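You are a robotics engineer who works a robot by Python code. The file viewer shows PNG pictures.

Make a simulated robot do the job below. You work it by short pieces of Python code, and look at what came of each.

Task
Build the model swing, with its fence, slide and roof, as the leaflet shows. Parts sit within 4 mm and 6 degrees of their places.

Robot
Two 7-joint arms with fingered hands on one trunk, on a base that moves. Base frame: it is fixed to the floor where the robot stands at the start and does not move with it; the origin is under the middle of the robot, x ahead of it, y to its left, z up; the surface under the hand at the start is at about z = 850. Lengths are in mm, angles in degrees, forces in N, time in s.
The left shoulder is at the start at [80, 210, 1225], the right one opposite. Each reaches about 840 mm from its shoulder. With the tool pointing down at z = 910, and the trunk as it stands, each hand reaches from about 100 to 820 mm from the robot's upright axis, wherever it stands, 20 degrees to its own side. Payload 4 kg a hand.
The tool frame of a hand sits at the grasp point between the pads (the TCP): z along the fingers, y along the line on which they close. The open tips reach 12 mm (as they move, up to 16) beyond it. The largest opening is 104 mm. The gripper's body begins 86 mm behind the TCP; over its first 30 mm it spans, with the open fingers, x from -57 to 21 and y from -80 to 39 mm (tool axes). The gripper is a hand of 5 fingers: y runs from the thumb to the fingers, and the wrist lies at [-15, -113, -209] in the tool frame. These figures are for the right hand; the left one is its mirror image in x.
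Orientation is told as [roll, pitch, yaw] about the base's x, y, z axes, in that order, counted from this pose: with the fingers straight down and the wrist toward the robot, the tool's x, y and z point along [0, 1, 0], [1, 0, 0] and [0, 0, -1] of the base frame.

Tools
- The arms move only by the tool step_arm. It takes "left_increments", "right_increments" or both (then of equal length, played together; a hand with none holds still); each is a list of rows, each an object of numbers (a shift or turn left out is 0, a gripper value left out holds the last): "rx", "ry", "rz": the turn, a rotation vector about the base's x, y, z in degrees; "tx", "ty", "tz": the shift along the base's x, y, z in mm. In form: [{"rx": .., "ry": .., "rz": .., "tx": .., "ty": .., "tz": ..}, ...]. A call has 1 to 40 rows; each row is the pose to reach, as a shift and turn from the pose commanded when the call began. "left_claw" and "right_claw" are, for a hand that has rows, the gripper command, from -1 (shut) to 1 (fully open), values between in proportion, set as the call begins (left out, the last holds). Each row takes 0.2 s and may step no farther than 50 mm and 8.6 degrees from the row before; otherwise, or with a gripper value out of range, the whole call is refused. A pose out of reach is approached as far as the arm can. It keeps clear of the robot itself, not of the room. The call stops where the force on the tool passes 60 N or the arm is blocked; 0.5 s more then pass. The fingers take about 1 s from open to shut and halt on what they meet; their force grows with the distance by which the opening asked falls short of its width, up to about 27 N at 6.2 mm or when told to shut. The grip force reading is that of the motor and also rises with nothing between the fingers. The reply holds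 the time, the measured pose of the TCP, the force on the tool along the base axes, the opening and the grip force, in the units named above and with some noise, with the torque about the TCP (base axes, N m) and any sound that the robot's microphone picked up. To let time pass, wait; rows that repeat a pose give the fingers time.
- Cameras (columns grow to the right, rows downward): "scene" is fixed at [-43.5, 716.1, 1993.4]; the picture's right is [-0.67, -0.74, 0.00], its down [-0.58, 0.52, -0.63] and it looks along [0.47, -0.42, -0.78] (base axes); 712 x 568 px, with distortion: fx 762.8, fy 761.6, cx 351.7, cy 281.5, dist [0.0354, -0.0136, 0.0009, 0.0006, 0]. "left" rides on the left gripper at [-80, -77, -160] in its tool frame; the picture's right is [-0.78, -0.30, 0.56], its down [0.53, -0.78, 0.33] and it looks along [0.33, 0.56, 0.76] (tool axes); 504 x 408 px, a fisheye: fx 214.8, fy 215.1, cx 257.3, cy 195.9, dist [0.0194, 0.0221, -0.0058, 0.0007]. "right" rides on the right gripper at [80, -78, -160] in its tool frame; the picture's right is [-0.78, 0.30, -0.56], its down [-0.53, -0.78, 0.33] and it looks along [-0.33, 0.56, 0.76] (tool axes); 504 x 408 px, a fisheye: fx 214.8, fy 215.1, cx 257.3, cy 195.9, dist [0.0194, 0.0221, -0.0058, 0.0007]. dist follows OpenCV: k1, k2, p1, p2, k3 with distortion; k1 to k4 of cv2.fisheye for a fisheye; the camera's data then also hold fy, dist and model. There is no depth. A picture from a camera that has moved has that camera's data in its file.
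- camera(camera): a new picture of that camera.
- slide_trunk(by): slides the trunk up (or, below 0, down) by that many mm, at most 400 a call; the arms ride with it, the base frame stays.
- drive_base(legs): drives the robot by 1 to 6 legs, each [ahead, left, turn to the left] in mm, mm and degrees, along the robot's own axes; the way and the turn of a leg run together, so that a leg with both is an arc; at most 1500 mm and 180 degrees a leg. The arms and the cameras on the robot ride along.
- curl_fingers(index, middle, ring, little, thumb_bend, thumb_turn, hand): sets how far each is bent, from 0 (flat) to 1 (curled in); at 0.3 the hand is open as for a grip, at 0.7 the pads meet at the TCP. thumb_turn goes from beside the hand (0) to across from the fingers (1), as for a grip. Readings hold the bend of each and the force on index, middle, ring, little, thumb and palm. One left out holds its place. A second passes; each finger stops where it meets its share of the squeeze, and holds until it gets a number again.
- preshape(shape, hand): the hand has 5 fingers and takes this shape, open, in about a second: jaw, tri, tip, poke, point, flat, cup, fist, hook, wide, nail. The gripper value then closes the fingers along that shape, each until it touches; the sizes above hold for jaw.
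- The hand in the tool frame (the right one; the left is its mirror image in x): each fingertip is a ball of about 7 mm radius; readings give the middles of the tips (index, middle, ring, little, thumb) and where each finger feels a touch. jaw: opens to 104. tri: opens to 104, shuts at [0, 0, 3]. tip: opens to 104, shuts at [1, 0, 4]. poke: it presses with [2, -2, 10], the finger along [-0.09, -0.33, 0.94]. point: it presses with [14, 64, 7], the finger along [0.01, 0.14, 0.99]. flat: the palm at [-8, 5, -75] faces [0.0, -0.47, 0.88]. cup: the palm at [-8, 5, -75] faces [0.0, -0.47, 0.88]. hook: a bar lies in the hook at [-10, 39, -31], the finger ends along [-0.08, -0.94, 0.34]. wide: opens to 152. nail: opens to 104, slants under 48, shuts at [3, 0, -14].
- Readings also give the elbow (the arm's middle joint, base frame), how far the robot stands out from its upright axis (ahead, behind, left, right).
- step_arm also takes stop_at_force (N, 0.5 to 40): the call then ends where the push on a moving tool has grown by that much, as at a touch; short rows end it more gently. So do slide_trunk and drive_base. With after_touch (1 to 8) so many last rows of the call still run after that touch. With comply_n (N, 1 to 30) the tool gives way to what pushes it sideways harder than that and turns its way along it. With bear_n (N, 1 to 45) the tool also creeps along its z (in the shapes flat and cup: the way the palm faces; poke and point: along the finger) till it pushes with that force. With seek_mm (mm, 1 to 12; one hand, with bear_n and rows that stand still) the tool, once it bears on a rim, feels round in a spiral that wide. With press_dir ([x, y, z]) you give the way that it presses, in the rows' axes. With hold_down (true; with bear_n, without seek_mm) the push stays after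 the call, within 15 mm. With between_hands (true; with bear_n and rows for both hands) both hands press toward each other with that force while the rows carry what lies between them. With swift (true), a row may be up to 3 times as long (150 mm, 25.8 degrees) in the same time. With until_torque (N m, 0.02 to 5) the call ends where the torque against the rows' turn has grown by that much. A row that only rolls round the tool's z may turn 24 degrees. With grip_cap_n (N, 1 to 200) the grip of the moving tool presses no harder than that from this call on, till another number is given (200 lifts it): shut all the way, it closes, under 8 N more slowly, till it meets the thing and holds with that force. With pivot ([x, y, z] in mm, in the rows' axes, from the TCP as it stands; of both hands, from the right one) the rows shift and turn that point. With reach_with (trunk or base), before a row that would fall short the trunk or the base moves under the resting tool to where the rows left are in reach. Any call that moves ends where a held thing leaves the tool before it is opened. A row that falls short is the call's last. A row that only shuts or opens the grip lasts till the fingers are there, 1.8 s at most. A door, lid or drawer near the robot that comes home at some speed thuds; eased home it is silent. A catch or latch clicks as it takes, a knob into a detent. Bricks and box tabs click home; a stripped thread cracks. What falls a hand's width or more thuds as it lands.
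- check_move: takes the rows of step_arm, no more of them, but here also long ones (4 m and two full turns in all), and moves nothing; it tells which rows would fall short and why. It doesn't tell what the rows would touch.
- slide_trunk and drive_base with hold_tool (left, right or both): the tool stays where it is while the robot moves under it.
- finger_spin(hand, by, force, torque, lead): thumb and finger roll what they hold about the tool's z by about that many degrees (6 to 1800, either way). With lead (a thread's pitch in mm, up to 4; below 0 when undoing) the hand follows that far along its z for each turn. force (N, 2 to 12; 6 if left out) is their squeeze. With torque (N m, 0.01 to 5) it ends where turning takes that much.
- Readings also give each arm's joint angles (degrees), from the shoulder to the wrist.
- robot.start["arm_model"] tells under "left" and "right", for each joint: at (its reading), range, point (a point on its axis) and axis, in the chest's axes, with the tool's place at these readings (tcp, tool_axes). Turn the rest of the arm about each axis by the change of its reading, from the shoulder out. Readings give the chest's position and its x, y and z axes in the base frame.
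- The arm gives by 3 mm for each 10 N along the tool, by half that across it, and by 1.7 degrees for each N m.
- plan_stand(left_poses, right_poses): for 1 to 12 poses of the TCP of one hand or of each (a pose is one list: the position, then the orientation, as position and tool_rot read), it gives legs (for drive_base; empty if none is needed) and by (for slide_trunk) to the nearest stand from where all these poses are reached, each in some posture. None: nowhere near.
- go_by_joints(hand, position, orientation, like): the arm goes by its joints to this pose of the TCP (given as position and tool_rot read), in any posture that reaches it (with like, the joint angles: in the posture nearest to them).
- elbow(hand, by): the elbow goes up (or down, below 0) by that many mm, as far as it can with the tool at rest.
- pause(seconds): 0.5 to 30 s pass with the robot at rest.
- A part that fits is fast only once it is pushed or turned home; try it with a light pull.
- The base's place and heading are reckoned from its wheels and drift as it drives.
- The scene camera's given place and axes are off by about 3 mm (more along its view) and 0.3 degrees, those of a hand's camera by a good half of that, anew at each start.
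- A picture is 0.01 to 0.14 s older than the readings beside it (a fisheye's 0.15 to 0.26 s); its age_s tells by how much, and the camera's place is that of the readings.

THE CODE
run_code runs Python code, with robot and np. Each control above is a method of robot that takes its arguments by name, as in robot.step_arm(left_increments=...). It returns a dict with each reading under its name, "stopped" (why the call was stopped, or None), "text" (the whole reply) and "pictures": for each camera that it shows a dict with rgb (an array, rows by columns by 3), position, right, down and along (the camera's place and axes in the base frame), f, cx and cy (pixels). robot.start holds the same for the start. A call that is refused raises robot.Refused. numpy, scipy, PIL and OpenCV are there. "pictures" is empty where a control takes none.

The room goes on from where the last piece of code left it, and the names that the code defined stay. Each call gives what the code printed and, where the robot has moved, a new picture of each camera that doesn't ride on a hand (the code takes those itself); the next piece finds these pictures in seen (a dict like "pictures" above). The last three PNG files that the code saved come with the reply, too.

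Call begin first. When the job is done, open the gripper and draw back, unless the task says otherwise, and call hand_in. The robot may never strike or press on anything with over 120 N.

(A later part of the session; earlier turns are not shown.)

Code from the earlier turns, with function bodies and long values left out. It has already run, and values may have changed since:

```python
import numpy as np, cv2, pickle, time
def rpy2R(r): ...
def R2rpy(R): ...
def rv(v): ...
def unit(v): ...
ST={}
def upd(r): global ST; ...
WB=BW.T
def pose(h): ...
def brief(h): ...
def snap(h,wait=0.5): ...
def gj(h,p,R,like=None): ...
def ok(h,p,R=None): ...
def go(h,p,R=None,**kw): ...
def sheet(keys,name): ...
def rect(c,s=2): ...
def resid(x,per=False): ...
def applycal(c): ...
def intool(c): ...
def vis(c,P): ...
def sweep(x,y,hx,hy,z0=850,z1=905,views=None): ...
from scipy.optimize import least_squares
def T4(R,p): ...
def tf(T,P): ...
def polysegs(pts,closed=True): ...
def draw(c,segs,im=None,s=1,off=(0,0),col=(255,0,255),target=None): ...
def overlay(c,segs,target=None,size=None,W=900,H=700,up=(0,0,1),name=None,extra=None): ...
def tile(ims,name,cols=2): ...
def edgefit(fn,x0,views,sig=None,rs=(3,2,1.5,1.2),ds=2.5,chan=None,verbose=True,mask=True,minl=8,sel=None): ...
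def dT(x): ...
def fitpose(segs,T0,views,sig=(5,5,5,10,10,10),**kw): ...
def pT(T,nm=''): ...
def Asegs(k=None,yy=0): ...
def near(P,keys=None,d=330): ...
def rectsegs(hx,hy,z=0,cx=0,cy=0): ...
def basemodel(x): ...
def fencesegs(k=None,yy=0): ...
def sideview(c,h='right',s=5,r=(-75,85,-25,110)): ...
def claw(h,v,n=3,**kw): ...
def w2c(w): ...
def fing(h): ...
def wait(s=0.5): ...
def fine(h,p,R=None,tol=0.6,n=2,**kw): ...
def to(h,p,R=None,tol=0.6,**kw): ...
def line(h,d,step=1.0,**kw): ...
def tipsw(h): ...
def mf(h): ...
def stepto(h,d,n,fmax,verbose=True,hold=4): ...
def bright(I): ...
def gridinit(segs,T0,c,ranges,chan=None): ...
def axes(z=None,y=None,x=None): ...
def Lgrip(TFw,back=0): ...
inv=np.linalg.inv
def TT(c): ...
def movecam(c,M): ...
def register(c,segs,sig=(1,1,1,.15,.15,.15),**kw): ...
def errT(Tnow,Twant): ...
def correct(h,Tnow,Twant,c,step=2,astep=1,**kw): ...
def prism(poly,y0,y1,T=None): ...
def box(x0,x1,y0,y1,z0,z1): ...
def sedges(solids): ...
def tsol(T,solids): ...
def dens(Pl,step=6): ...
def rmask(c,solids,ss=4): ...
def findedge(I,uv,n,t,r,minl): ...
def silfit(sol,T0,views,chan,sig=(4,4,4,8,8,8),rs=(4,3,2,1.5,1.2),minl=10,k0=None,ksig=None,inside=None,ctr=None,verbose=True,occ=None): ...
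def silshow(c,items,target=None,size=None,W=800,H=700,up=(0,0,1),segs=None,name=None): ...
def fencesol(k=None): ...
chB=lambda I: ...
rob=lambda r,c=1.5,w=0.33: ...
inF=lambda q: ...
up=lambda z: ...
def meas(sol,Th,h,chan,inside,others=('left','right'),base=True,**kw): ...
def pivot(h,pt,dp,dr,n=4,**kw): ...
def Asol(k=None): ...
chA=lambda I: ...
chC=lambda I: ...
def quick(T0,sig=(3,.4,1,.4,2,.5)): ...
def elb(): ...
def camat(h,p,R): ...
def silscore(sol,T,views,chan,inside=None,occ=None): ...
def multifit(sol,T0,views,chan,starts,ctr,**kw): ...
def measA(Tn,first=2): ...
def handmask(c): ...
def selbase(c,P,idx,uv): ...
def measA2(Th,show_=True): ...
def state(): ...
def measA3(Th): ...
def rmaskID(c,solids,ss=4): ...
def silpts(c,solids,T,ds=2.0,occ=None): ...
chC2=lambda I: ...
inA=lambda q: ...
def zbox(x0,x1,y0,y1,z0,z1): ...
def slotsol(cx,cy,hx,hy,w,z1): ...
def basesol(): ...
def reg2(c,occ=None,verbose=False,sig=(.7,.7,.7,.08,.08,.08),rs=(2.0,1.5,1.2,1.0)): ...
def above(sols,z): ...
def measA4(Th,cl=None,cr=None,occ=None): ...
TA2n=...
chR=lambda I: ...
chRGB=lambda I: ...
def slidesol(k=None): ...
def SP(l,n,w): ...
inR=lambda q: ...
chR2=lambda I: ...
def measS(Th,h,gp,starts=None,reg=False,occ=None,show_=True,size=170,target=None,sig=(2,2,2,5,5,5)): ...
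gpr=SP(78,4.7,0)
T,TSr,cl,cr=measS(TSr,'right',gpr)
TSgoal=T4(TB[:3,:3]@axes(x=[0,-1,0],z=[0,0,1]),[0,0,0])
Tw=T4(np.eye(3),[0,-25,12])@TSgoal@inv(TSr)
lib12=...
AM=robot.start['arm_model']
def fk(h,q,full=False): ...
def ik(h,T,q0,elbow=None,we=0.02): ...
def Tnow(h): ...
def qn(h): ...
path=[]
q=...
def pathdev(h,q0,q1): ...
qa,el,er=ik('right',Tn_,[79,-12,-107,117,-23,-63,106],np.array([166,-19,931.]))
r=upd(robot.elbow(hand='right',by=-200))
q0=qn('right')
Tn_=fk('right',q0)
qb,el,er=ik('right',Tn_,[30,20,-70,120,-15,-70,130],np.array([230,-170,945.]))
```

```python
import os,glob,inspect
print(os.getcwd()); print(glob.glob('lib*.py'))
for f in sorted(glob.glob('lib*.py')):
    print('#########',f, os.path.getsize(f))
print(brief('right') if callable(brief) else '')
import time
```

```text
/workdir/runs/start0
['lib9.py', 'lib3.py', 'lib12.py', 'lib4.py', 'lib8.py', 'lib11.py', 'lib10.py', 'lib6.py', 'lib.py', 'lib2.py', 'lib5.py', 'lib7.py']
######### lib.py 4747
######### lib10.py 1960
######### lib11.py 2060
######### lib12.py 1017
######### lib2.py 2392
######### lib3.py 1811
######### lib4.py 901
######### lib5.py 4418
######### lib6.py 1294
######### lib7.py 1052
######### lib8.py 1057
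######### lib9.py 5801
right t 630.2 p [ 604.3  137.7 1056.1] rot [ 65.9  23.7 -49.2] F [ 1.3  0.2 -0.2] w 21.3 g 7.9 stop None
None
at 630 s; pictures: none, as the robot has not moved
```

```python
import types
out=[]
for k,v in list(globals().items()):
    if isinstance(v,types.FunctionType) and v.__globals__ is globals():
        try: out.append(k+str(inspect.signature(v)))
        except: pass
print('; '.join(out))
print(AM['right']['range']); print(AM['left']['range'])
print(ST['text'])
```

```text
rpy2R(r); R2rpy(R); rv(v); unit(v); camR(c); proj(c, P); ray(c, uv); onz(c, uv, z); tri(obs); sample(c, P); ortho(c, z, x0, x1, y0, y1, s=2, grid=50, name=None); plane(c, o, u, v, u0, u1, v0, v1, s=3, grid=0, name=None); vview(c, target, fov=40, W=1000, H=800, up=(0, 0, 1), name=None); crop(c, u0, v0, u1, v1, s=4, name=None, grid=20); o2uv(c, px, py, z=850, x1=900, y1=750, s=1.5); t3(a, b, c); upd(r); pose(h); brief(h); row(dp, dr=(0, 0, 0)); mkrows(p0, Ra, p1, Rb, step=30, astep=6, ease=True); asR(R, h); chk(h, p, R=None); mv(h, p=None, R=None, step=30, astep=6, quiet=False, **kw); rel(h, dp, dr=(0, 0, 0), step=30, astep=6, quiet=False, **kw); snap(h, wait=0.5); show(c, name, s=2); leafpose(a, b, gap=60, tilt=25, tilt2=0); leafshot(a, b, gap=28, tilt=35); toW(c); force(h); applycal(c); gj(h, p, R, like=None); ok(h, p, R=None); go(h, p, R=None, **kw); view(h, name, p, R); sheet(keys, name); rect(c, s=2); resid(x, per=False); intool(c); vis(c, P); sweep(x, y, hx, hy, z0=850, z1=905, views=None); T4(R, p); tf(T, P); polysegs(pts, closed=True); draw(c, segs, im=None, s=1, off=(0, 0), col=(255, 0, 255), target=None); overlay(c, segs, target=None, size=None, W=900, H=700, up=(0, 0, 1), name=None, extra=None); tile(ims, name, cols=2); edgefit(fn, x0, views, sig=None, rs=(3,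 2, 1.5, 1.2), ds=2.5, chan=None, verbose=True, mask=True, minl=8, sel=None); dT(x); fitpose(segs, T0, views, sig=(5, 5, 5, 10, 10, 10), **kw); pT(T, nm=''); Asegs(k=None, yy=0); near(P, keys=None, d=330); rectsegs(hx, hy, z=0, cx=0, cy=0); basemodel(x); fencesegs(k=None, yy=0); claw(h, v, n=3, **kw); w2c(w); fing(h); sideview(c, h='right', s=5, r=(-75, 85, -25, 110)); wait(s=0.5); fine(h, p, R=None, tol=0.6, n=2, **kw); to(h, p, R=None, tol=0.6, **kw); line(h, d, step=1.0, **kw); tipsw(h); mf(h); stepto(h, d, n, fmax, verbose=True, hold=4); bright(I); gridinit(segs, T0, c, ranges, chan=None); axes(z=None, y=None, x=None); Lgrip(TFw, back=0); TT(c); movecam(c, M); register(c, segs, sig=(0.6, 0.6, 0.6, 0.07, 0.07, 0.07), **kw); errT(Tnow, Twant); correct(h, Tnow, Twant, c, step=2, astep=1, **kw); prism(poly, y0, y1, T=None); box(x0, x1, y0, y1, z0, z1); sedges(solids); tsol(T, solids); dens(Pl, step=6); rmask(c, solids, ss=4); silpts(c, solids, T, ds=2.0, occ=None); findedge(I, uv, n, t, r, minl); silfit(sol, T0, views, chan, sig=(4, 4, 4, 8, 8, 8), rs=(4, 3, 2, 1.5, 1.2), minl=10, k0=None, ksig=None, inside=None, ctr=None, verbose=True, occ=None); silshow(c, items, target=None, size=None, W=800, H=700, up=(0, 0, 1), segs=None, name=None); fencesol(k=None); chB(I); rob(r, c=1.5, w=0.33); inF(q); up(z); meas(sol, Th, h, chan, inside, others=('left', 'right'), base=True, **kw); pivot(h, pt, dp, dr, n=4, **kw); Asol(k=None); chA(I); inA(q); chC(I); quick(T0, sig=(3, 0.4, 1, 0.4, 2, 0.5)); elb(); camat(h, p, R); silscore(sol, T, views, chan, inside=None, occ=None); multifit(sol, T0, views, chan, starts, ctr, **kw); measA(Tn, first=2); handmask(c); selbase(c, P, idx, uv); measA2(Th, show_=True); state(); measA3(Th); rmaskID(c, solids, ss=4); chC2(I); zbox(x0, x1, y0, y1, z0, z1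); slotsol(cx, cy, hx, hy, w, z1); basesol(); reg2(c, occ=None, verbose=False, sig=(0.7, 0.7, 0.7, 0.08, 0.08, 0.08), rs=(2.0, 1.5, 1.2, 1.0)); above(sols, z); measA4(Th, cl=None, cr=None, occ=None); slidesol(k=None); chR(I); chRGB(I); SP(l, n, w); inR(q); chR2(I); measS(Th, h, gp, starts=None, reg=False, occ=None, show_=True, size=170, target=None, sig=(2, 2, 2, 5, 5, 5)); fk(h, q, full=False); ik(h, T, q0, elbow=None, we=0.02); Tnow(h); qn(h); pathdev(h, q0, q1)
[[-107.0, 107.0], [-66.0, 124.0], [-147.0, 147.0], [2.0, 147.0], [-164.0, 164.0], [-115.0, 115.0], [-172.0, 172.0]]
[[-107.0, 107.0], [-66.0, 124.0], [-147.0, 147.0], [2.0, 147.0], [-164.0, 164.0], [-115.0, 115.0], [-172.0, 172.0]]
time_s: 630.2
left_position: [603.9, 465.2, 953.5]
left_tool_rot: [0.0, -44.7, 7.8]
left_force: [0.3, 0.2, -0.1]
left_ft_torque: [0.01, 0.02, 0.0]
left_gripper_width: 8.9
left_grasp_force: 0.1
left_shape: nail
left_bend: [0.74, 0.93, 0.95, 0.96, 0.5, 1.0]
left_finger forces: [0.1, 0.1, 0.0, 0.0, 0.0, 0.0]
left_fingertips: [[-3.7, 10.8, -13.4], [9.4, -4.5, -46.5], [24.5, -6.3, -54.9], [37.0, -7.9, -61.9], [-3.7, -11.8, -15.5]]
left_joint angles: [74.1, 66.7, -124.1, 109.7, -42.7, -49.5, 110.1]
left_elbow: [175.5, 651.8, 1119.9]
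right_position: [579.3, 220.5, 1056.1]
right_tool_rot: [65.9, 23.7, -41.2]
right_force: [1.3, 0.4, -0.2]
right_ft_torque: [0.01, 0.0, 0.0]
right_gripper_width: 21.3
right_grasp_force: 7.9
right_shape: tri
right_bend: [0.62, 0.62, 1.0, 1.0, 0.61, 1.0]
right_finger forces: [4.7, 3.0, 0.0, 0.0, 7.4, 0.1]
right_fingertips: [[8.3, 17.2, 4.1], [-8.3, 17.0, 4.0], [-24.9, -4.6, -66.1], [-36.9, -4.7, -71.3], [1.8, -18.6, 3.5]]
right_touch: [[9.1, 12.2, 4.3], [-7.9, 11.5, 4.0], -, -, [1.0, -13.4, 2.9]]
right_joint angles: [105.5, -21.7, -134.4, 122.1, -25.2, -78.2, 99.2]
right_elbow: [204.1, 51.1, 942.3]
right hand out of reach, approached as far as the arm can: row 1
trunk travel left (down, up): [-600.0, 240.0]
robot x, y, heading: [96.6, 150.9, 7.5]
stands out: [562.0, 270.0, 556.0, 289.0]
chest position: [100.5, 152.3, 1224.3]
chest axes: [[0.9911, 0.133, -0.0017], [-0.133, 0.9911, -0.0012], [0.0016, 0.0014, 1.0]]
at 630 s; pictures: none, as the robot has not moved
```

```python
q0=qn('right')
def showpath(h,qs,n=4):
    for a,b in zip(qs[:-1],qs[1:]):
        for t in np.arange(n+1)/n:
            q=np.array(a)*(1-t)+np.array(b)*t; F,pts=fk(h,q,True)
            print(np.round(q),'tcp',np.round(F[:3,3]),'rot',np.round(R2rpy(F[:3,:3])),'elb',np.round(pts[3]),'wr',np.round(pts[5]))
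        print()
q1=q0.copy(); q1[1]=0; q1[0]=100; q1[2]=-125
q2=q1.copy(); q2[0]=20; q2[2]=-45
showpath('right',[q0,q1,q2])
print(AM['right'])
```

```text
[ 106.  -22. -134.  122.  -25.  -78.   99.] tcp [ 601.  137. 1057.] rot [ 66.  24. -49.] elb [210.  23. 941.] wr [ 402.   65. 1168.]
[ 104.  -16. -132.  122.  -25.  -78.   99.] tcp [ 597.  115. 1024.] rot [ 61.  21. -52.] elb [200.  -3. 933.] wr [ 402.   56. 1148.]
[ 103.  -11. -130.  122.  -25.  -78.   99.] tcp [593.  89. 995.] rot [ 56.  18. -55.] elb [192. -29. 927.] wr [ 401.   45. 1130.]
[ 101.   -5. -127.  122.  -25.  -78.   99.] tcp [589.  60. 971.] rot [ 52.  15. -57.] elb [184. -56. 925.] wr [ 400.   32. 1114.]
[ 100.    0. -125.  122.  -25.  -78.   99.] tcp [586.  29. 952.] rot [ 48.  11. -59.] elb [179. -84. 924.] wr [ 400.   18. 1101.]

[ 100.    0. -125.  122.  -25.  -78.   99.] tcp [586.  29. 952.] rot [ 48.  11. -59.] elb [179. -84. 924.] wr [ 400.   18. 1101.]
[  80.    0. -105.  122.  -25.  -78.   99.] tcp [586.  29. 952.] rot [ 48.  11. -59.] elb [179. -84. 924.] wr [ 400.   18. 1101.]
[ 60.   0. -85. 122. -25. -78.  99.] tcp [586.  29. 952.] rot [ 48.  11. -59.] elb [179. -84. 924.] wr [ 400.   18. 1101.]
[ 40.   0. -65. 122. -25. -78.  99.] tcp [586.  29. 952.] rot [ 48.  11. -59.] elb [179. -84. 924.] wr [ 400.   18. 1101.]
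[ 20.   0. -45. 122. -25. -78.  99.] tcp [586.  30. 952.] rot [ 48.  11. -59.] elb [179. -84. 924.] wr [ 400.   18. 1101.]

{'at': [-12.73, 70.52, -31.59, 79.55, 11.15, -112.65, 40.7], 'range': [[-107.0, 107.0], [-66.0, 124.0], [-147.0, 147.0], [2.0, 147.0], [-164.0, 164.0], [-115.0, 115.0], [-172.0, 172.0]], 'point': [[76.9, -211.9, 70.0], [77.1, -211.8, 0.0], [159.9, -193.0, -29.8], [350.0, -160.7, -115.4], [363.6, -105.1, -35.8], [429.7, 17.5, 113.3], [472.0, 17.6, 57.5]], 'axis': [[0.0024, 0.0014, -1.0], [0.2204, -0.9754, -0.0009], [0.9204, 0.2083, -0.331], [0.357, -0.7931, 0.4936], [0.324, 0.6007, 0.7309], [0.5197, -0.7586, 0.3931], [0.6048, 0.0016, -0.7964]], 'slides': [False, False, False, False, False, False, False], 'tcp': [543.9, 32.9, -95.5], 'tool_axes': [[-0.0004, 1.0, 0.0017], [1.0, 0.0004, 0.0037], [0.0037, 0.0017, -1.0]]}
at 630 s; pictures: none, as the robot has not moved
```

```python
def ikfix(h,T,q0,fixed,wp=(1,1,1),wr=4):
    lo,hi=np.array(AM[h]['range']).T; q0=np.clip(np.array(q0,float),lo+4.1,hi-4.1); free=[i for i in range(7) if i not in fixed]
    def mk(x):
        q=q0.copy(); q[free]=x
        for i,v in fixed.items(): q[i]=v
        return q
    def f(x):
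        dp,dr=errT(fk(h,mk(x)),T); return np.r_[dp*np.array(wp),dr*wr,(x-q0[free])*.003]
    s=least_squares(f,q0[free],bounds=(lo[free]+4,hi[free]-4)); return mk(s.x)
Tt=T4(rpy2R([55,15,-45]),[600,60,1030])
q1=ikfix('right',Tt,q0,{0:95,1:0})
q2=ikfix('right',T4(rpy2R([50,10,-35]),[610,60,1030]),q1+np.array([-80,10,80,0,0,0,0]),{0:15,1:10})
showpath('right',[q0,q1,q2])
```

```text
[ 106.  -22. -134.  122.  -25.  -78.   99.] tcp [ 601.  137. 1057.] rot [ 66.  24. -49.] elb [210.  23. 941.] wr [ 402.   65. 1168.]
[ 103.  -16. -129.  124.  -20.  -76.   96.] tcp [ 595.  119. 1036.] rot [ 64.  22. -48.] elb [198.  -2. 933.] wr [ 399.   45. 1151.]
[ 100.  -11. -123.  126.  -16.  -75.   93.] tcp [ 590.   99. 1022.] rot [ 62.  19. -47.] elb [189. -27. 928.] wr [ 396.   25. 1139.]
[  98.   -5. -118.  127.  -11.  -73.   90.] tcp [ 587.   77. 1015.] rot [ 61.  16. -46.] elb [182. -54. 925.] wr [ 392.    4. 1132.]
[  95.    0. -112.  129.   -6.  -71.   88.] tcp [ 585.   55. 1015.] rot [ 60.  13. -44.] elb [178. -81. 924.] wr [ 388.  -17. 1129.]

[  95.    0. -112.  129.   -6.  -71.   88.] tcp [ 585.   55. 1015.] rot [ 60.  13. -44.] elb [178. -81. 924.] wr [ 388.  -17. 1129.]
[ 75.   2. -91. 128.  -3. -73.  84.] tcp [582.  49. 999.] rot [ 56.  12. -42.] elb [181. -93. 925.] wr [ 394.  -24. 1125.]
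[ 55.   5. -70. 127.  -0. -74.  81.] tcp [586.  45. 996.] rot [ 53.  10. -40.] elb [ 192. -102.  925.] wr [ 402.  -30. 1128.]
[ 35.   8. -49. 126.   3. -76.  77.] tcp [ 594.   47. 1004.] rot [ 52.   9. -38.] elb [ 209. -103.  925.] wr [ 412.  -33. 1136.]
[ 15.  10. -28. 125.   5. -78.  74.] tcp [ 601.   57. 1020.] rot [ 53.   8. -35.] elb [228. -94. 926.] wr [ 421.  -33. 1148.]
at 630 s; pictures: none, as the robot has not moved
```

```python
def gq(h,q):
    F=fk(h,q); r=gj(h,F[:3,3],F[:3,:3],like=q); print(qn(h)); return r
r=gq('right',q1)
if not r['stopped']:
    r=gq('right',q2)
fing('right'); elb()
```

```text
right t 632.5 p [ 584.8   55.1 1014.4] rot [ 59.7  12.8 -44.2] F [0.2 0.3 0.2] w 21.5 g 8.2 stop None
[ 85.  -49.2 -76.8 129.5  -9.2 -63.8  34.3]
right t 633.7 p [ 601.3   56.7 1020.6] rot [ 52.9   8.1 -35. ] F [0.9 0.3 0.7] w 21.5 g 7.7 stop None
[ 99.9 -54.4 -86.2 125.6 -11.7 -74.9  16.2]
w 21.5 g 7.7 tips [[8.3, 17.2, 4.1], [-8.4, 16.6, 4.5], [-24.9, -4.6, -66.1], [-36.9, -4.7, -71.3], [1.8, -18.6, 3.5]] ff [4.6, 2.7, 0.1, 0.0, 7.4, 0.0]
elbows [ 264.86  619.97 1119.5 ] [ 218.67  172.75 1053.7 ]
at 634 s; pictures: scene
```

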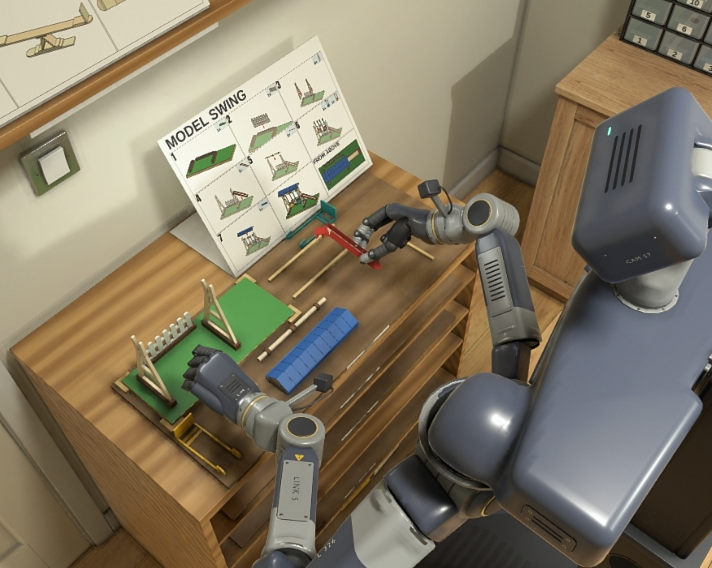

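```python
def pathinfo(h,a,b):
    P=np.array([fk(h,np.array(a)*(1-t)+np.array(b)*t)[:3,3] for t in np.linspace(0,1,21)])
    return 'min',np.round(P.min(0)),'max',np.round(P.max(0))
qc=qn('right'); print(qc)
for Tt in [fk('right',q1),Tnow('right'),T4(rpy2R([45,5,-20]),[620,60,1040])]:
    q=q1.copy()
    for j2 in [10,20,30,40,50,60,70]:
        q=ikfix('right',Tt,q,{1:j2}); F,pts=fk('right',q,True); dp,dr=errT(F,Tt)
        print(np.round(q),np.round(np.linalg.norm(dp),1),np.round(pts[3]),pathinfo('right',qc,q))
    print()
```

```text
[ 99.9 -54.4 -86.2 125.6 -11.7 -74.9  16.2]
[ 70.  10. -92. 129.  -5. -72.  98.] 0.0 [ 196. -132.  929.] ('min', array([583.,  49., 995.]), 'max', array([ 600.,   55., 1022.]))
[ 68.  20. -95. 129.  -3. -72. 109.] 0.0 [ 217. -179.  943.] ('min', array([582.,  48., 993.]), 'max', array([ 600.,   55., 1022.]))
[ 65.  30. -97. 129.  -2. -73. 119.] 0.0 [ 242. -222.  966.] ('min', array([581.,  47., 991.]), 'max', array([ 600.,   55., 1022.]))
[  63.   40. -100.  129.    0.  -73.  130.] 0.0 [ 268. -259.  997.] ('min', array([581.,  48., 990.]), 'max', array([ 600.,   55., 1022.]))
[  60.   50. -103.  129.    2.  -73.  140.] 0.0 [ 296. -287. 1035.] ('min', array([579.,  50., 989.]), 'max', array([ 600.,   55., 1022.]))
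[  57.   60. -106.  129.    4.  -72.  151.] 0.0 [ 323. -306. 1080.] ('min', array([577.,  53., 988.]), 'max', array([ 600.,   56., 1022.]))
[  53.   70. -109.  129.    5.  -72.  162.] 0.0 [ 350. -315. 1128.] ('min', array([573.,  55., 987.]), 'max', array([ 600.,   61., 1022.]))

[ 11.  10. -24. 125.   5. -78.  73.] 0.0 [229. -90. 926.] ('min', array([510.,  22., 892.]), 'max', array([ 601.,   75., 1022.]))
[ 48.  20. -67. 125.   9. -77.  87.] 0.0 [ 247. -159.  940.] ('min', array([559.,  42., 948.]), 'max', array([ 601.,   64., 1022.]))
[ 55.  30. -79. 125.  12. -75.  97.] 0.0 [ 264. -207.  963.] ('min', array([571.,  43., 963.]), 'max', array([ 601.,   60., 1022.]))
[ 58.  40. -86. 125.  14. -73. 108.] 0.0 [ 282. -248.  994.] ('min', array([578.,  44., 971.]), 'max', array([ 601.,   57., 1022.]))
[ 58.  50. -91. 125.  16. -70. 118.] 0.0 [ 301. -281. 1032.] ('min', array([582.,  45., 976.]), 'max', array([ 601.,   57., 1022.]))
[ 57.  60. -96. 125.  18. -67. 128.] 0.0 [ 321. -306. 1077.] ('min', array([585.,  48., 980.]), 'max', array([ 601.,   57., 1022.]))
[  55.   70. -101.  125.   18.  -64.  139.] 0.0 [ 340. -321. 1126.] ('min', array([586.,  50., 983.]), 'max', array([ 601.,   57., 1022.]))

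[ -5.  10.  -0. 123.  17. -76.  49.] 26.7 [229. -73. 926.] ('min', array([490.,   7., 868.]), 'max', array([ 602.,   79., 1022.]))
[ -5.  20.  -0. 119.  17. -87.  50.] 6.9 [281. -69. 936.] ('min', array([486.,  -9., 857.]), 'max', array([ 616.,   78., 1035.]))
[ 31.  30. -43. 117.  27. -84.  66.] 0.0 [ 307. -159.  958.] ('min', array([536.,  25., 904.]), 'max', array([ 620.,   72., 1040.]))
[ 45.  40. -62. 117.  33. -78.  77.] 0.0 [ 316. -219.  989.] ('min', array([559.,  33., 930.]), 'max', array([ 620.,   67., 1040.]))
[ 51.  50. -73. 117.  37. -72.  86.] 0.0 [ 324. -263. 1027.] ('min', array([573.,  36., 946.]), 'max', array([ 620.,   63., 1040.]))
[ 54.  60. -81. 117.  40. -66.  95.] 0.0 [ 333. -296. 1072.] ('min', array([582.,  39., 957.]), 'max', array([ 620.,   60., 1040.]))
[ 55.  70. -87. 117.  42. -59. 103.] 0.0 [ 342. -318. 1121.] ('min', array([589.,  43., 966.]), 'max', array([ 620.,   60., 1040.]))
at 634 s; pictures: none, as the robot has not moved
```

```python
qq=ikfix('right',fk('right',q1),np.array([63,40,-100,129,0,-73,130.]),{1:45})
print(qq)
try:
    r=gq('right',qq)
except robot.Refused as e: print('refused',e)
fing('right'); elb()
```

```text
[  61.38   45.   -101.37  129.09    1.03  -72.94  134.95]
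refused it found no way there; nothing moved
w 21.5 g 7.7 tips [[8.3, 17.2, 4.1], [-8.4, 16.6, 4.5], [-24.9, -4.6, -66.1], [-36.9, -4.7, -71.3], [1.8, -18.6, 3.5]] ff [4.6, 2.7, 0.1, 0.0, 7.4, 0.0]
elbows [ 264.86  619.97 1119.5 ] [ 218.67  172.75 1053.7 ]
at 634 s; pictures: scene
```

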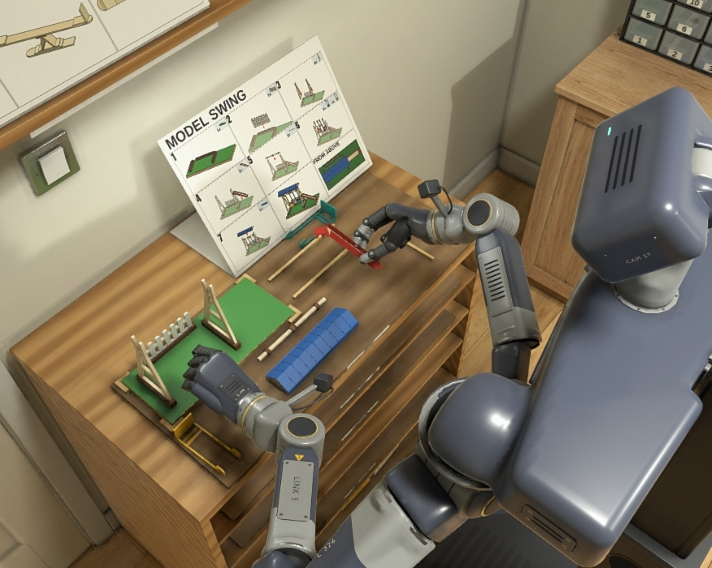

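```python
F=fk('right',q1)
go('right',F[:3,3],F[:3,:3],step=15,astep=4); print(qn('right')); elb()
r=upd(robot.elbow(hand='right',by=-140)); print(r['text'][:200]); print(qn('right')); elb(); brief('right')
print([l for l in r['text'].split('\n') if 'elbow' in l or 'stop' in l])
```

```text
right t 635.2 p [ 585.7   57.  1016.3] rot [ 59.9  12.6 -44. ] F [ 0.1  0.5 -0.2] w 19.9 g 7.7 stop None
[ 86.3 -51.9 -77.  129.6  -9.5 -63.7  31.4]
elbows [ 262.97  616.6  1116.  ] [ 163.84  162.68 1041.2 ]
time_s: 636.9
left_position: [604.2, 464.5, 953.6]
left_tool_rot: [0.1, -44.9, 7.8]
left_force: [0.0, 0.7, 0.8]
left_ft_torque: [-0.03, 0.01, 0.02]
left_gripper_width: 8.9
left_grasp_force: 0.0
left_s
[ 73.5  -4.5 -88.6 129.4  -6.8 -70.5  82.9]
elbows [ 261.37  618.85 1117.9 ] [171.65 -54.72 925.4 ]
right t 636.9 p [ 586.    56.6 1016.3] rot [ 60.   12.6 -44.1] F [ 0.9 -0.8 -0.7] w 20.0 g 7.9 stop None
['left_elbow: [172.7, 649.2, 1117.9]', 'right_elbow: [177.6, -30.3, 925.4]']
at 637 s; pictures: scene
```

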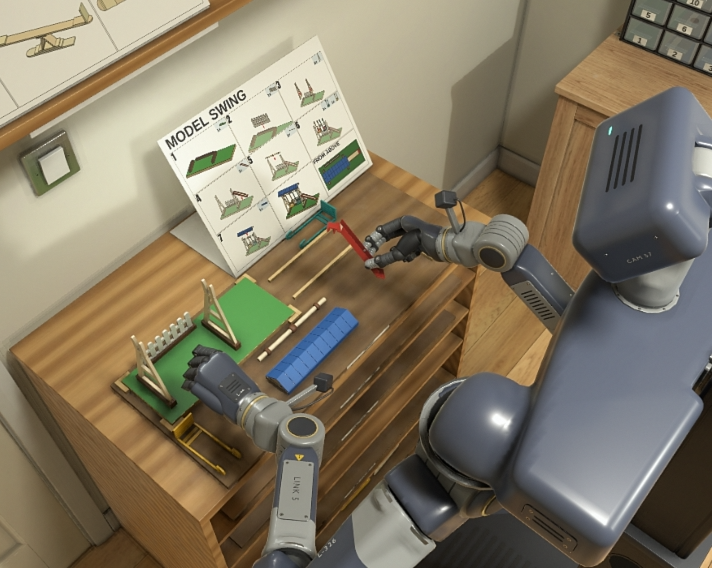

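```python
fing('right')
try:
    r=gq('right',qq)
except robot.Refused as e: print('refused',e)
fing('right'); elb()
```

```text
w 20.0 g 7.9 tips [[8.3, 17.2, 4.1], [-8.2, 17.1, 4.3], [-24.9, -4.6, -66.1], [-36.9, -4.7, -71.3], [1.6, -20.4, 2.9]] ff [4.4, 2.6, 0.0, 0.0, 6.9, 0.0]
right t 639.0 p [ 585.2   52.9 1015.5] rot [ 60.   12.7 -44.1] F [ 0.4 -0.9 -0.3] w 20.0 g 8.0 stop None
[  63.9   40.4 -100.6  129.7    0.5  -72.7  129.7]
w 20.0 g 8.0 tips [[8.3, 17.2, 4.1], [-8.2, 17.1, 4.3], [-24.9, -4.6, -66.1], [-36.9, -4.7, -71.3], [1.6, -20.4, 2.9]] ff [4.4, 2.6, 0.0, 0.0, 6.9, 0.1]
elbows [ 261.37  618.85 1117.9 ] [ 263.65 -261.64 1001.9 ]
at 639 s; pictures: scene
```

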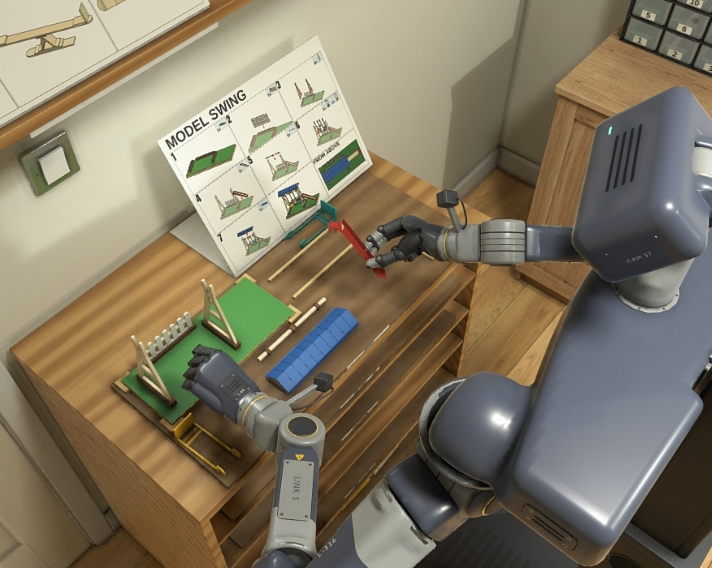

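```python
Tw=T4(np.eye(3),[0,-25,12])@TSgoal@inv(TSr)
print(Tw[:3,3],R2rpy(Tw[:3,:3]))
go('right',[690,130,990],Tw[:3,:3],step=20,astep=5); print(qn('right')); elb(); fing('right')
print(ok('right',Tw[:3,3],Tw[:3,:3]))
cr=snap('right'); cl=snap('left',0)
Tn=TT(cr)@TSr
tile([silshow(c,[(slidesol(),Tn)],size=190) for c in (cr,cl)],'a.png')
```

```text
[748.58 172.53 913.73] [39.03 -1.87  1.13]
right t 641.9 p [690.3 130.5 991.3] rot [39.  -1.9  1.3] F [-0.5  0.2 -0.2] w 19.9 g 8.0 stop None
[ 37.8  78.6 -96.1  91.8  57.1 -33.9  78.5]
elbows [ 260.72  619.95 1117.1 ] [ 418.2  -274.98 1168.3 ]
w 19.9 g 8.0 tips [[8.3, 17.2, 4.1], [-8.2, 17.1, 4.3], [-24.9, -4.6, -66.1], [-36.9, -4.7, -71.3], [1.0, -18.9, 2.9]] ff [4.4, 2.6, 0.0, 0.0, 7.0, 0.0]
True
at 642 s; pictures: scene, a.png
```

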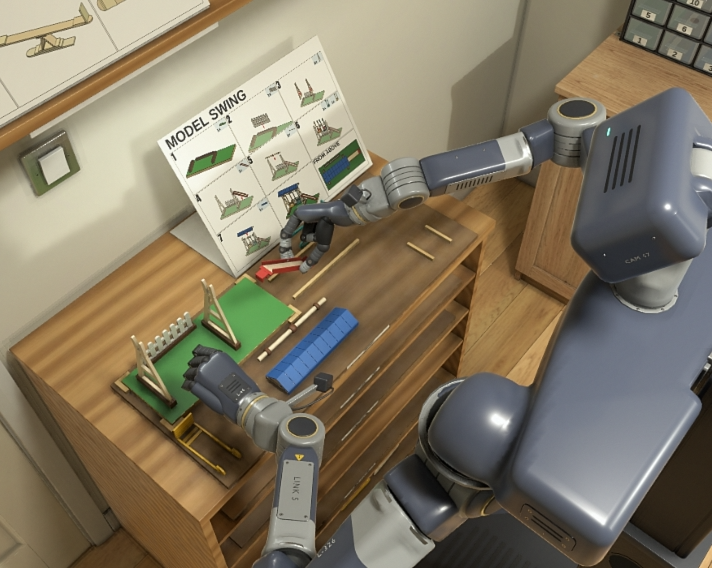

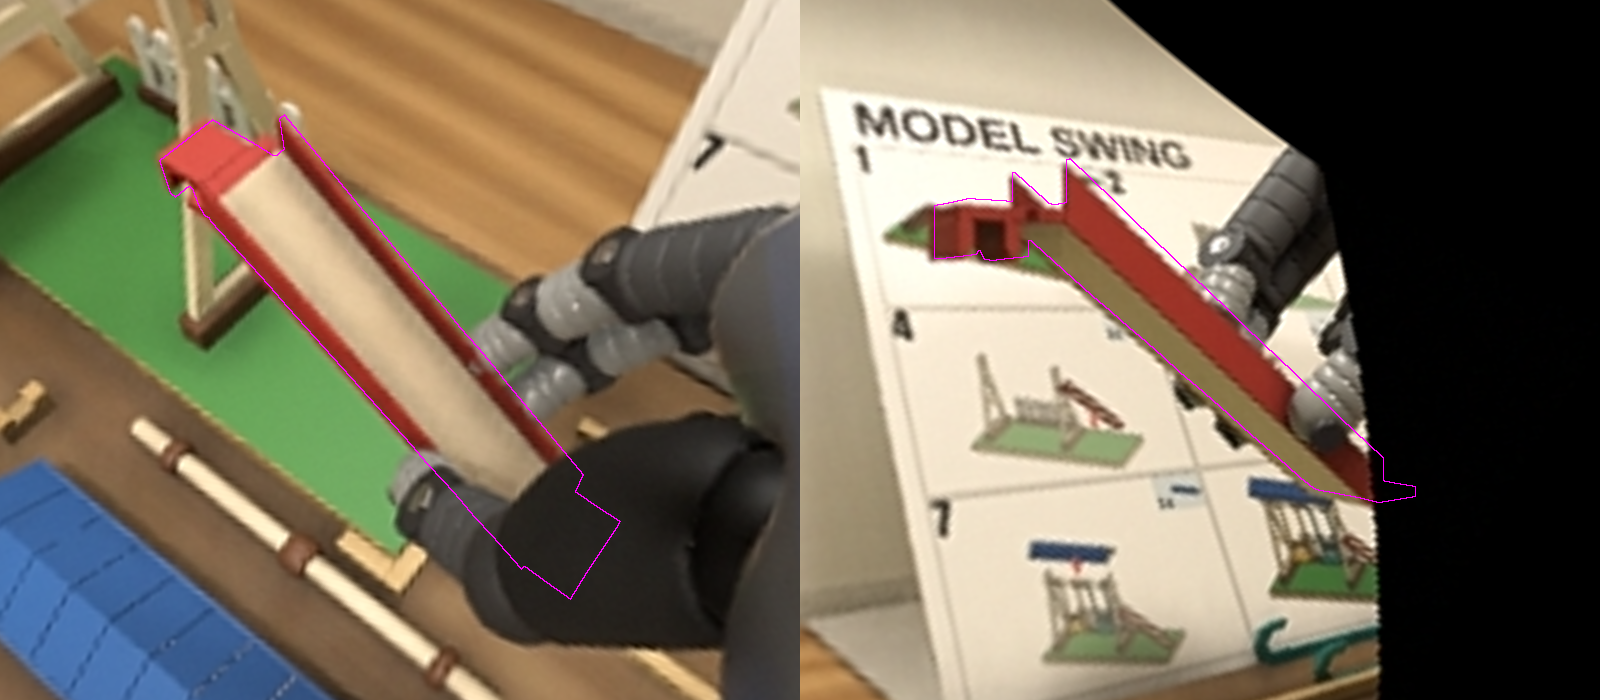

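```python
go('right',Tw[:3,3]+[0,-10,25],Tw[:3,:3],step=15,astep=4)
go('right',Tw[:3,3]+[0,0,3],Tw[:3,:3],step=6,astep=4)
res=measS(TSr,'right',gpr,reg=True)
print(type(res), [type(a) for a in res] if isinstance(res,tuple) else '')
```

```text
right t 644.2 p [748.9 162.5 937. ] rot [39.1 -1.9  1.3] F [-0.4  0.5  0.3] w 19.9 g 8.3 stop None
right t 645.5 p [749.6 173.7 915.8] rot [39.  -1.8  0.8] F [-0.4  0.2 -0.4] w 19.9 g 7.8 stop None
reg [ 0.28  0.22  0.33  0.08 -0.04 -0.01] 348 111 0.16832861228271645
reg [ 1.23  1.37 -0.89  0.   -0.03 -0.03] 247 92 0.2096394917342382
scores [411]
hand in slide o [81.9   1.12 30.59] X [-0.783, -0.02, 0.622] Y [-0.006, 1.0, 0.024] Z [-0.622, 0.015, -0.783]
<class 'tuple'> [<class 'numpy.ndarray'>, <class 'numpy.ndarray'>, <class 'dict'>, <class 'dict'>]
at 646 s; pictures: scene, a.png
```

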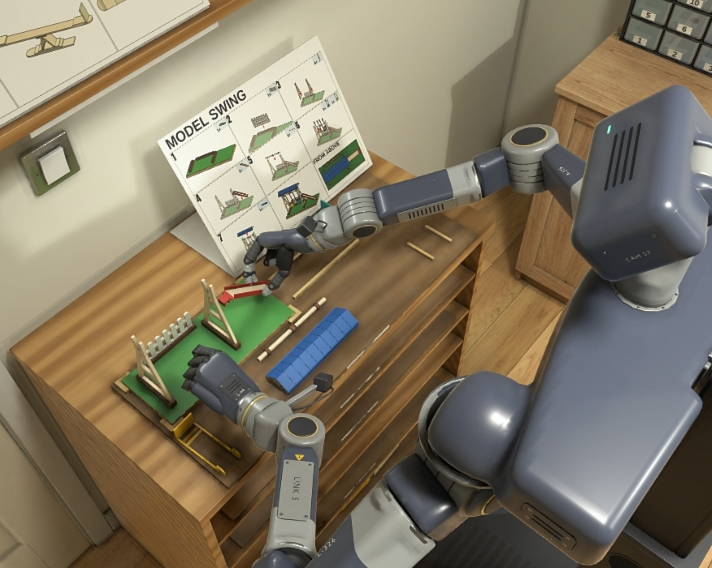

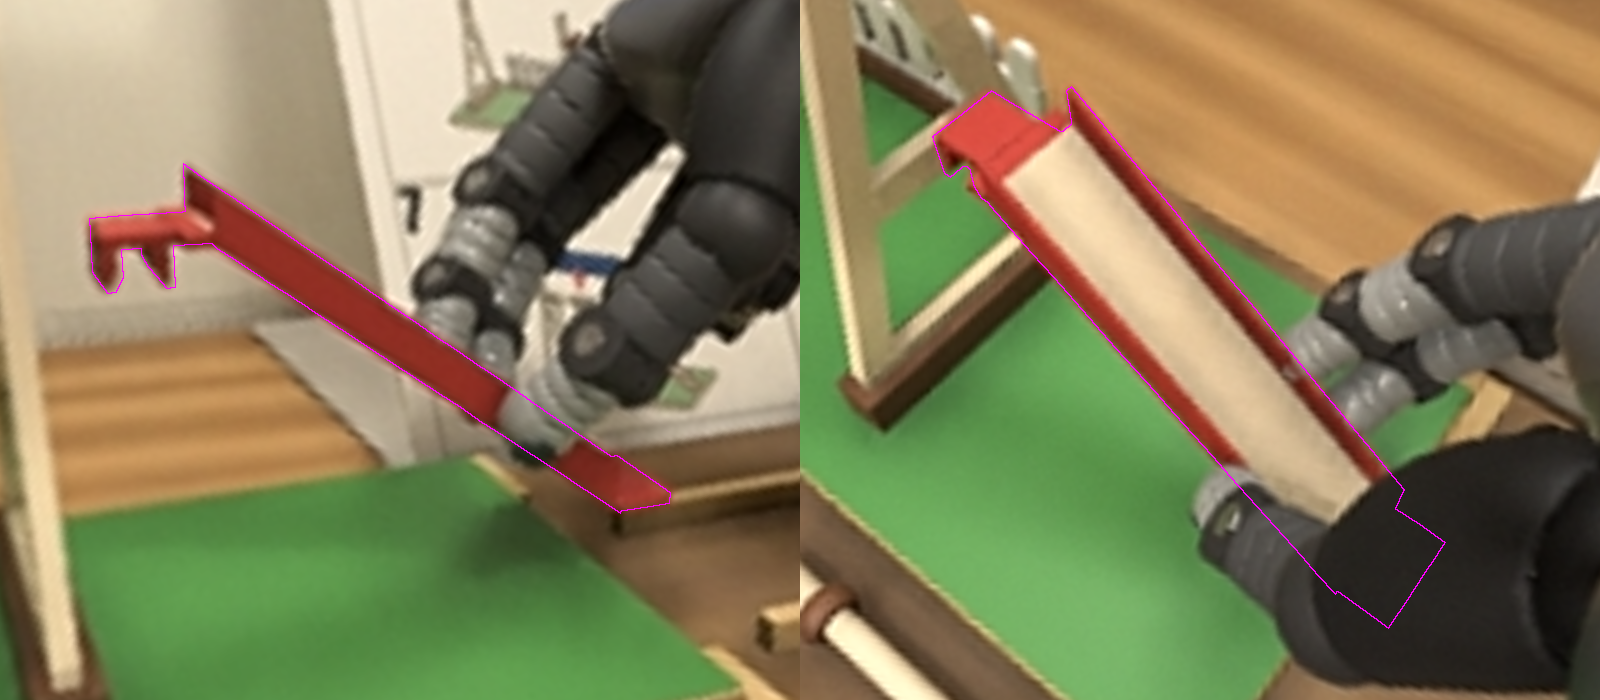

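```python
for a in res[:2]: pT(a)
Tn,Th,cl,cr=res if abs(res[0][2,3]-880)<30 else (res[1],res[0],res[2],res[3])
print(cl['name'],cr['name'])
print('err to goal',errT(Tn,TSgoal)); pT(TSgoal,'goal'); pT(TA2n,'A2')
for A,B in slidesol(): print(np.round(A[:,[0,2]],1).tolist(),A[0,1],B[0,1])
for A,B in Asol(): print(np.round(A[:,[0,2]],1).tolist(),A[0,1],B[0,1])
tile([silshow(c,[(slidesol(),Tn),(Asol(),TA2n)],target=[746,268,942],size=90) for c in (cl,cr)],'a.png')
```

```text
o [746.72 253.7  887.37] X [0.008, -1.0, -0.008] Y [1.0, 0.008, 0.007] Z [-0.007, -0.009, 1.0]
 o [45.13 -1.34 74.87] X [-0.783, -0.006, -0.622] Y [-0.02, 1.0, 0.015] Z [0.622, 0.024, -0.783]
left right
err to goal (array([ -0.58,  24.01, -15.07]), array([-0.49,  0.39,  0.15]))
goal o [746.14 277.71 872.3 ] X [0.011, -1.0, 0.0] Y [1.0, 0.011, 0.0] Z [0.0, 0.0, 1.0]
A2 o [745.53 273.88 871.92] X [-1.0, -0.006, -0.001] Y [0.006, -1.0, 0.027] Z [-0.001, 0.027, 1.0]
[[-6.4, 68.0], [13.5, 68.0], [13.5, 70.8], [-6.4, 70.8]] -8.5 8.5
[[-6.4, 68.0], [-6.4, 60.0], [-4.7, 60.0], [-3.4, 62.5], [-3.4, 68.0]] -8.5 8.5
[[6.4, 68.0], [6.4, 60.0], [4.7, 60.0], [3.4, 62.5], [3.4, 68.0]] -8.5 8.5
[[13.5, 68.0], [13.5, 71.0], [104.5, 3.0], [104.5, 0.0]] -11.5 11.5
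[[104.5, 0.0], [118.0, 0.0], [118.0, 2.8], [104.5, 2.8]] -12.0 12.0
[[13.5, 68.0], [13.5, 79.7], [104.5, 11.7], [104.5, 0.0]] -11.5 -13.0
[[13.5, 68.0], [13.5, 79.7], [104.5, 11.7], [104.5, 0.0]] 11.5 13.0
[[-39.0, 0.0], [39.0, 0.0], [40.0, 1.5], [40.0, 18.0], [-40.0, 18.0], [-40.0, 1.5]] -4.0 0.0
[[-20.0, 58.0], [20.0, 58.0], [20.0, 68.0], [-20.0, 68.0]] -4.0 0.0
[[-12.0, 120.0], [12.0, 120.0], [12.0, 128.0], [-12.0, 128.0]] -4.0 0.0
[[-40.0, 18.0], [-12.0, 120.0], [-2.0, 120.0], [-30.0, 18.0]] -4.0 0.0
[[-12.0, 128.0], [-12.0, 153.5], [-10.0, 156.0], [-7.5, 156.0], [-4.3, 148.0], [-4.3, 128.0]] -4.0 0.0
[[40.0, 18.0], [12.0, 120.0], [2.0, 120.0], [30.0, 18.0]] -4.0 0.0
[[12.0, 128.0], [12.0, 153.5], [10.0, 156.0], [7.5, 156.0], [4.3, 148.0], [4.3, 128.0]] -4.0 0.0
at 646 s; pictures: a.png
```

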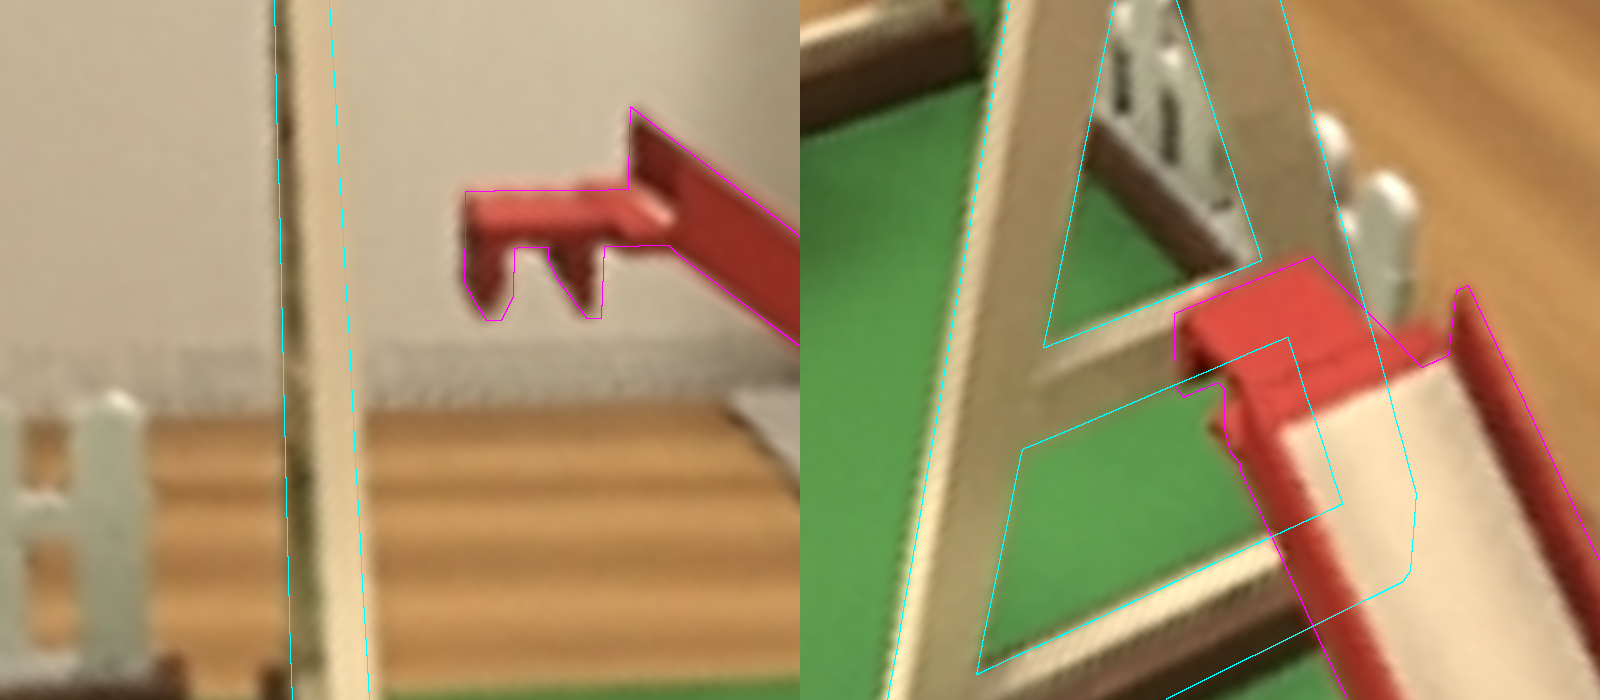

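```python
TSr=Th.copy()
TSg=TSgoal.copy(); TSg[0,3]=745.8
correct('right',Tn,T4(np.eye(3),[0,-24,11.5])@TSg,cr)
r=line('right',[0,24,0],step=2,stop_at_force=3)
Tn,Th,cl,cr=measS(TSr,'right',gpr,reg=True,show_=False)
print('err',errT(Tn,TSg), 'hook',tf(Tn,[0,0,68]))
tile([silshow(c,[(slidesol(),Tn),(Asol(),TA2n)],target=[746,268,942],size=90) for c in (cl,cr)],'a.png')
```

```text
correct [-0.51  0.27 -2.88] [-0.49  0.39  0.15]
right t 649.6 p [748.9 196.4 915.6] rot [38.4 -1.7  1.3] F [-0.1 -0.4 -1.4] w 19.9 g 7.7 stop None
reg [ 0.37  0.26  0.17  0.07 -0.04 -0.01] 340 107 0.16618392105614122
reg [ 0.99  0.16 -0.17  0.07 -0.03 -0.06] 218 107 0.20220892812053345
scores [327]
hand in slide o [82.42  0.94 31.15] X [-0.784, -0.021, 0.621] Y [-0.003, 1.0, 0.03] Z [-0.621, 0.022, -0.784]
err (array([  0.69,  -0.34, -11.8 ]), array([ 0.16, -0.08, -0.57])) hook [745.2  278.23 952.1 ]
at 650 s; pictures: scene, a.png
```

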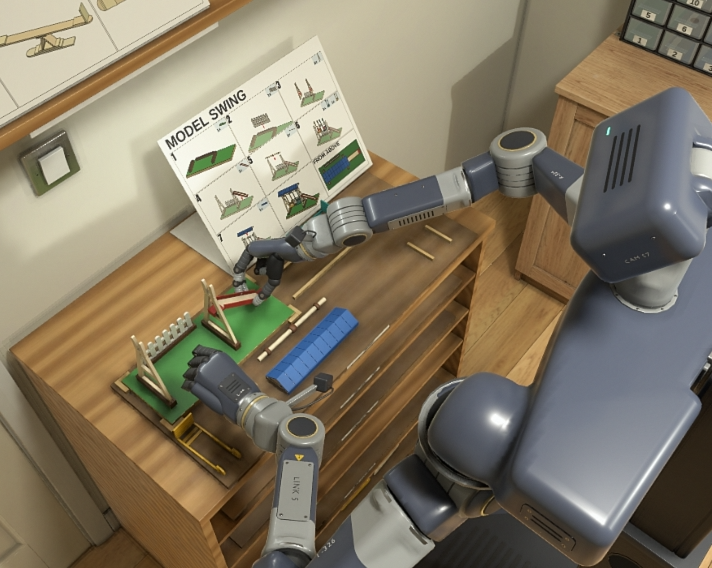

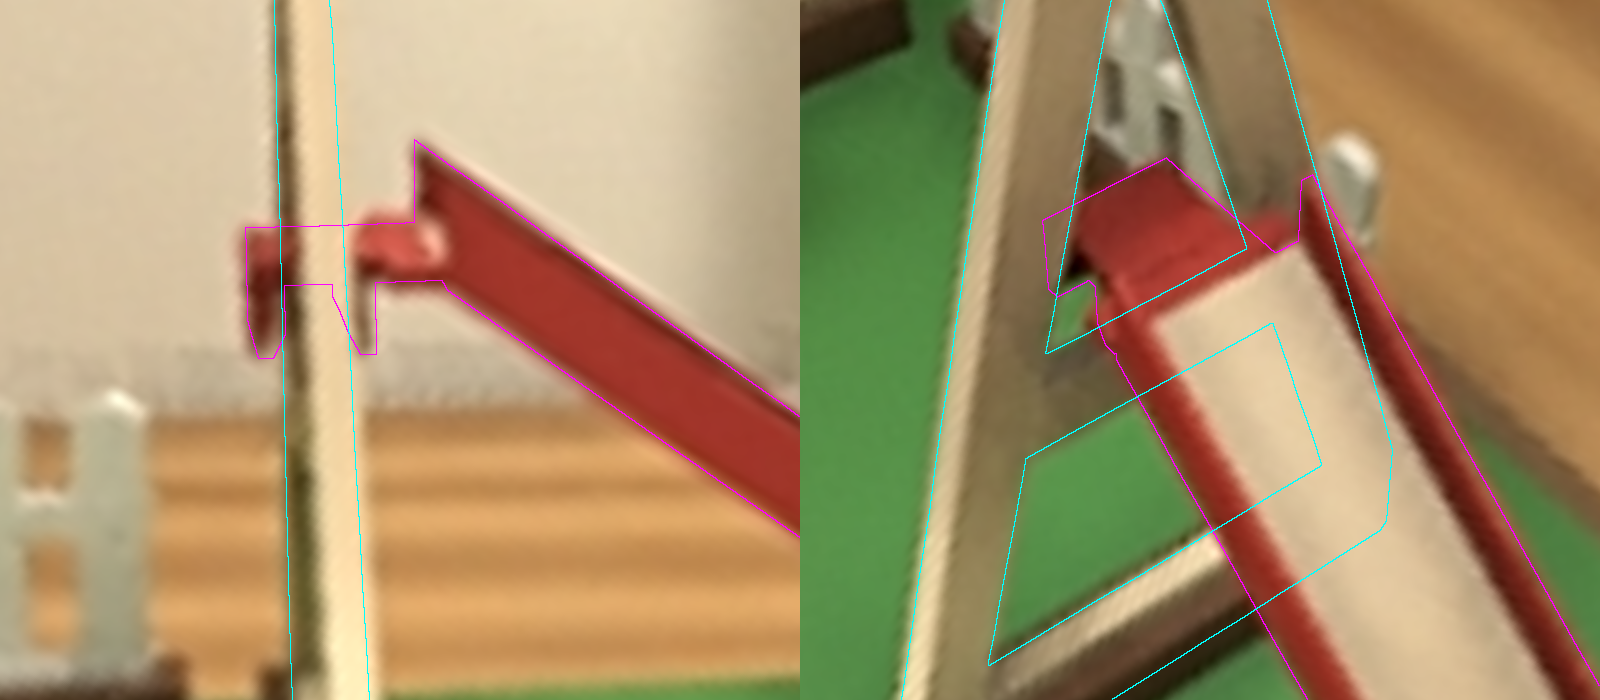

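```python
TSr=Th.copy(); TSg[1,3]=277.0
correct('right',Tn,T4(np.eye(3),[0,0,11.5])@TSg,cr)
print(mf('right'))
r=line('right',[0,0,-8.5],step=1,stop_at_force=2.5); print(mf('right'))
Tn,Th,cl,cr=measS(TSr,'right',gpr,reg=True,show_=False)
print('err',errT(Tn,TSg), 'hook',tf(Tn,[0,0,68]),'foot',tf(Tn,[110,0,0]))
tile([silshow(c,[(slidesol(),Tn),(Asol(),TA2n)],target=[746,228,912],size=170) for c in (cl,cr)],'a.png')
```

```text
correct [-0.18 -1.15 -0.53] [ 0.16 -0.08 -0.57]
[0.04 0.12 0.06]
right t 653.3 p [747.6 194.3 905. ] rot [38.2 -1.5  0.8] F [-0.2  0.1  0.5] w 20.9 g 8.2 stop None
[0.04 0.12 0.06]
reg [ 0.21  0.17  0.39  0.07 -0.04 -0.02] 335 103 0.17486093632875907
reg [ 0.75 -0.05 -0.69  0.02 -0.   -0.04] 226 105 0.14483562537799502
scores [302]
hand in slide o [82.2   0.86 31.07] X [-0.797, 0.001, 0.605] Y [0.016, 1.0, 0.019] Z [-0.604, 0.025, -0.796]
err (array([ 2.02,  0.32, -3.36]), array([-0.96,  0.54, -1.22])) hook [743.16 275.54 943.65] foot [747.29 166.75 873.84]
at 654 s; pictures: scene, a.png
```

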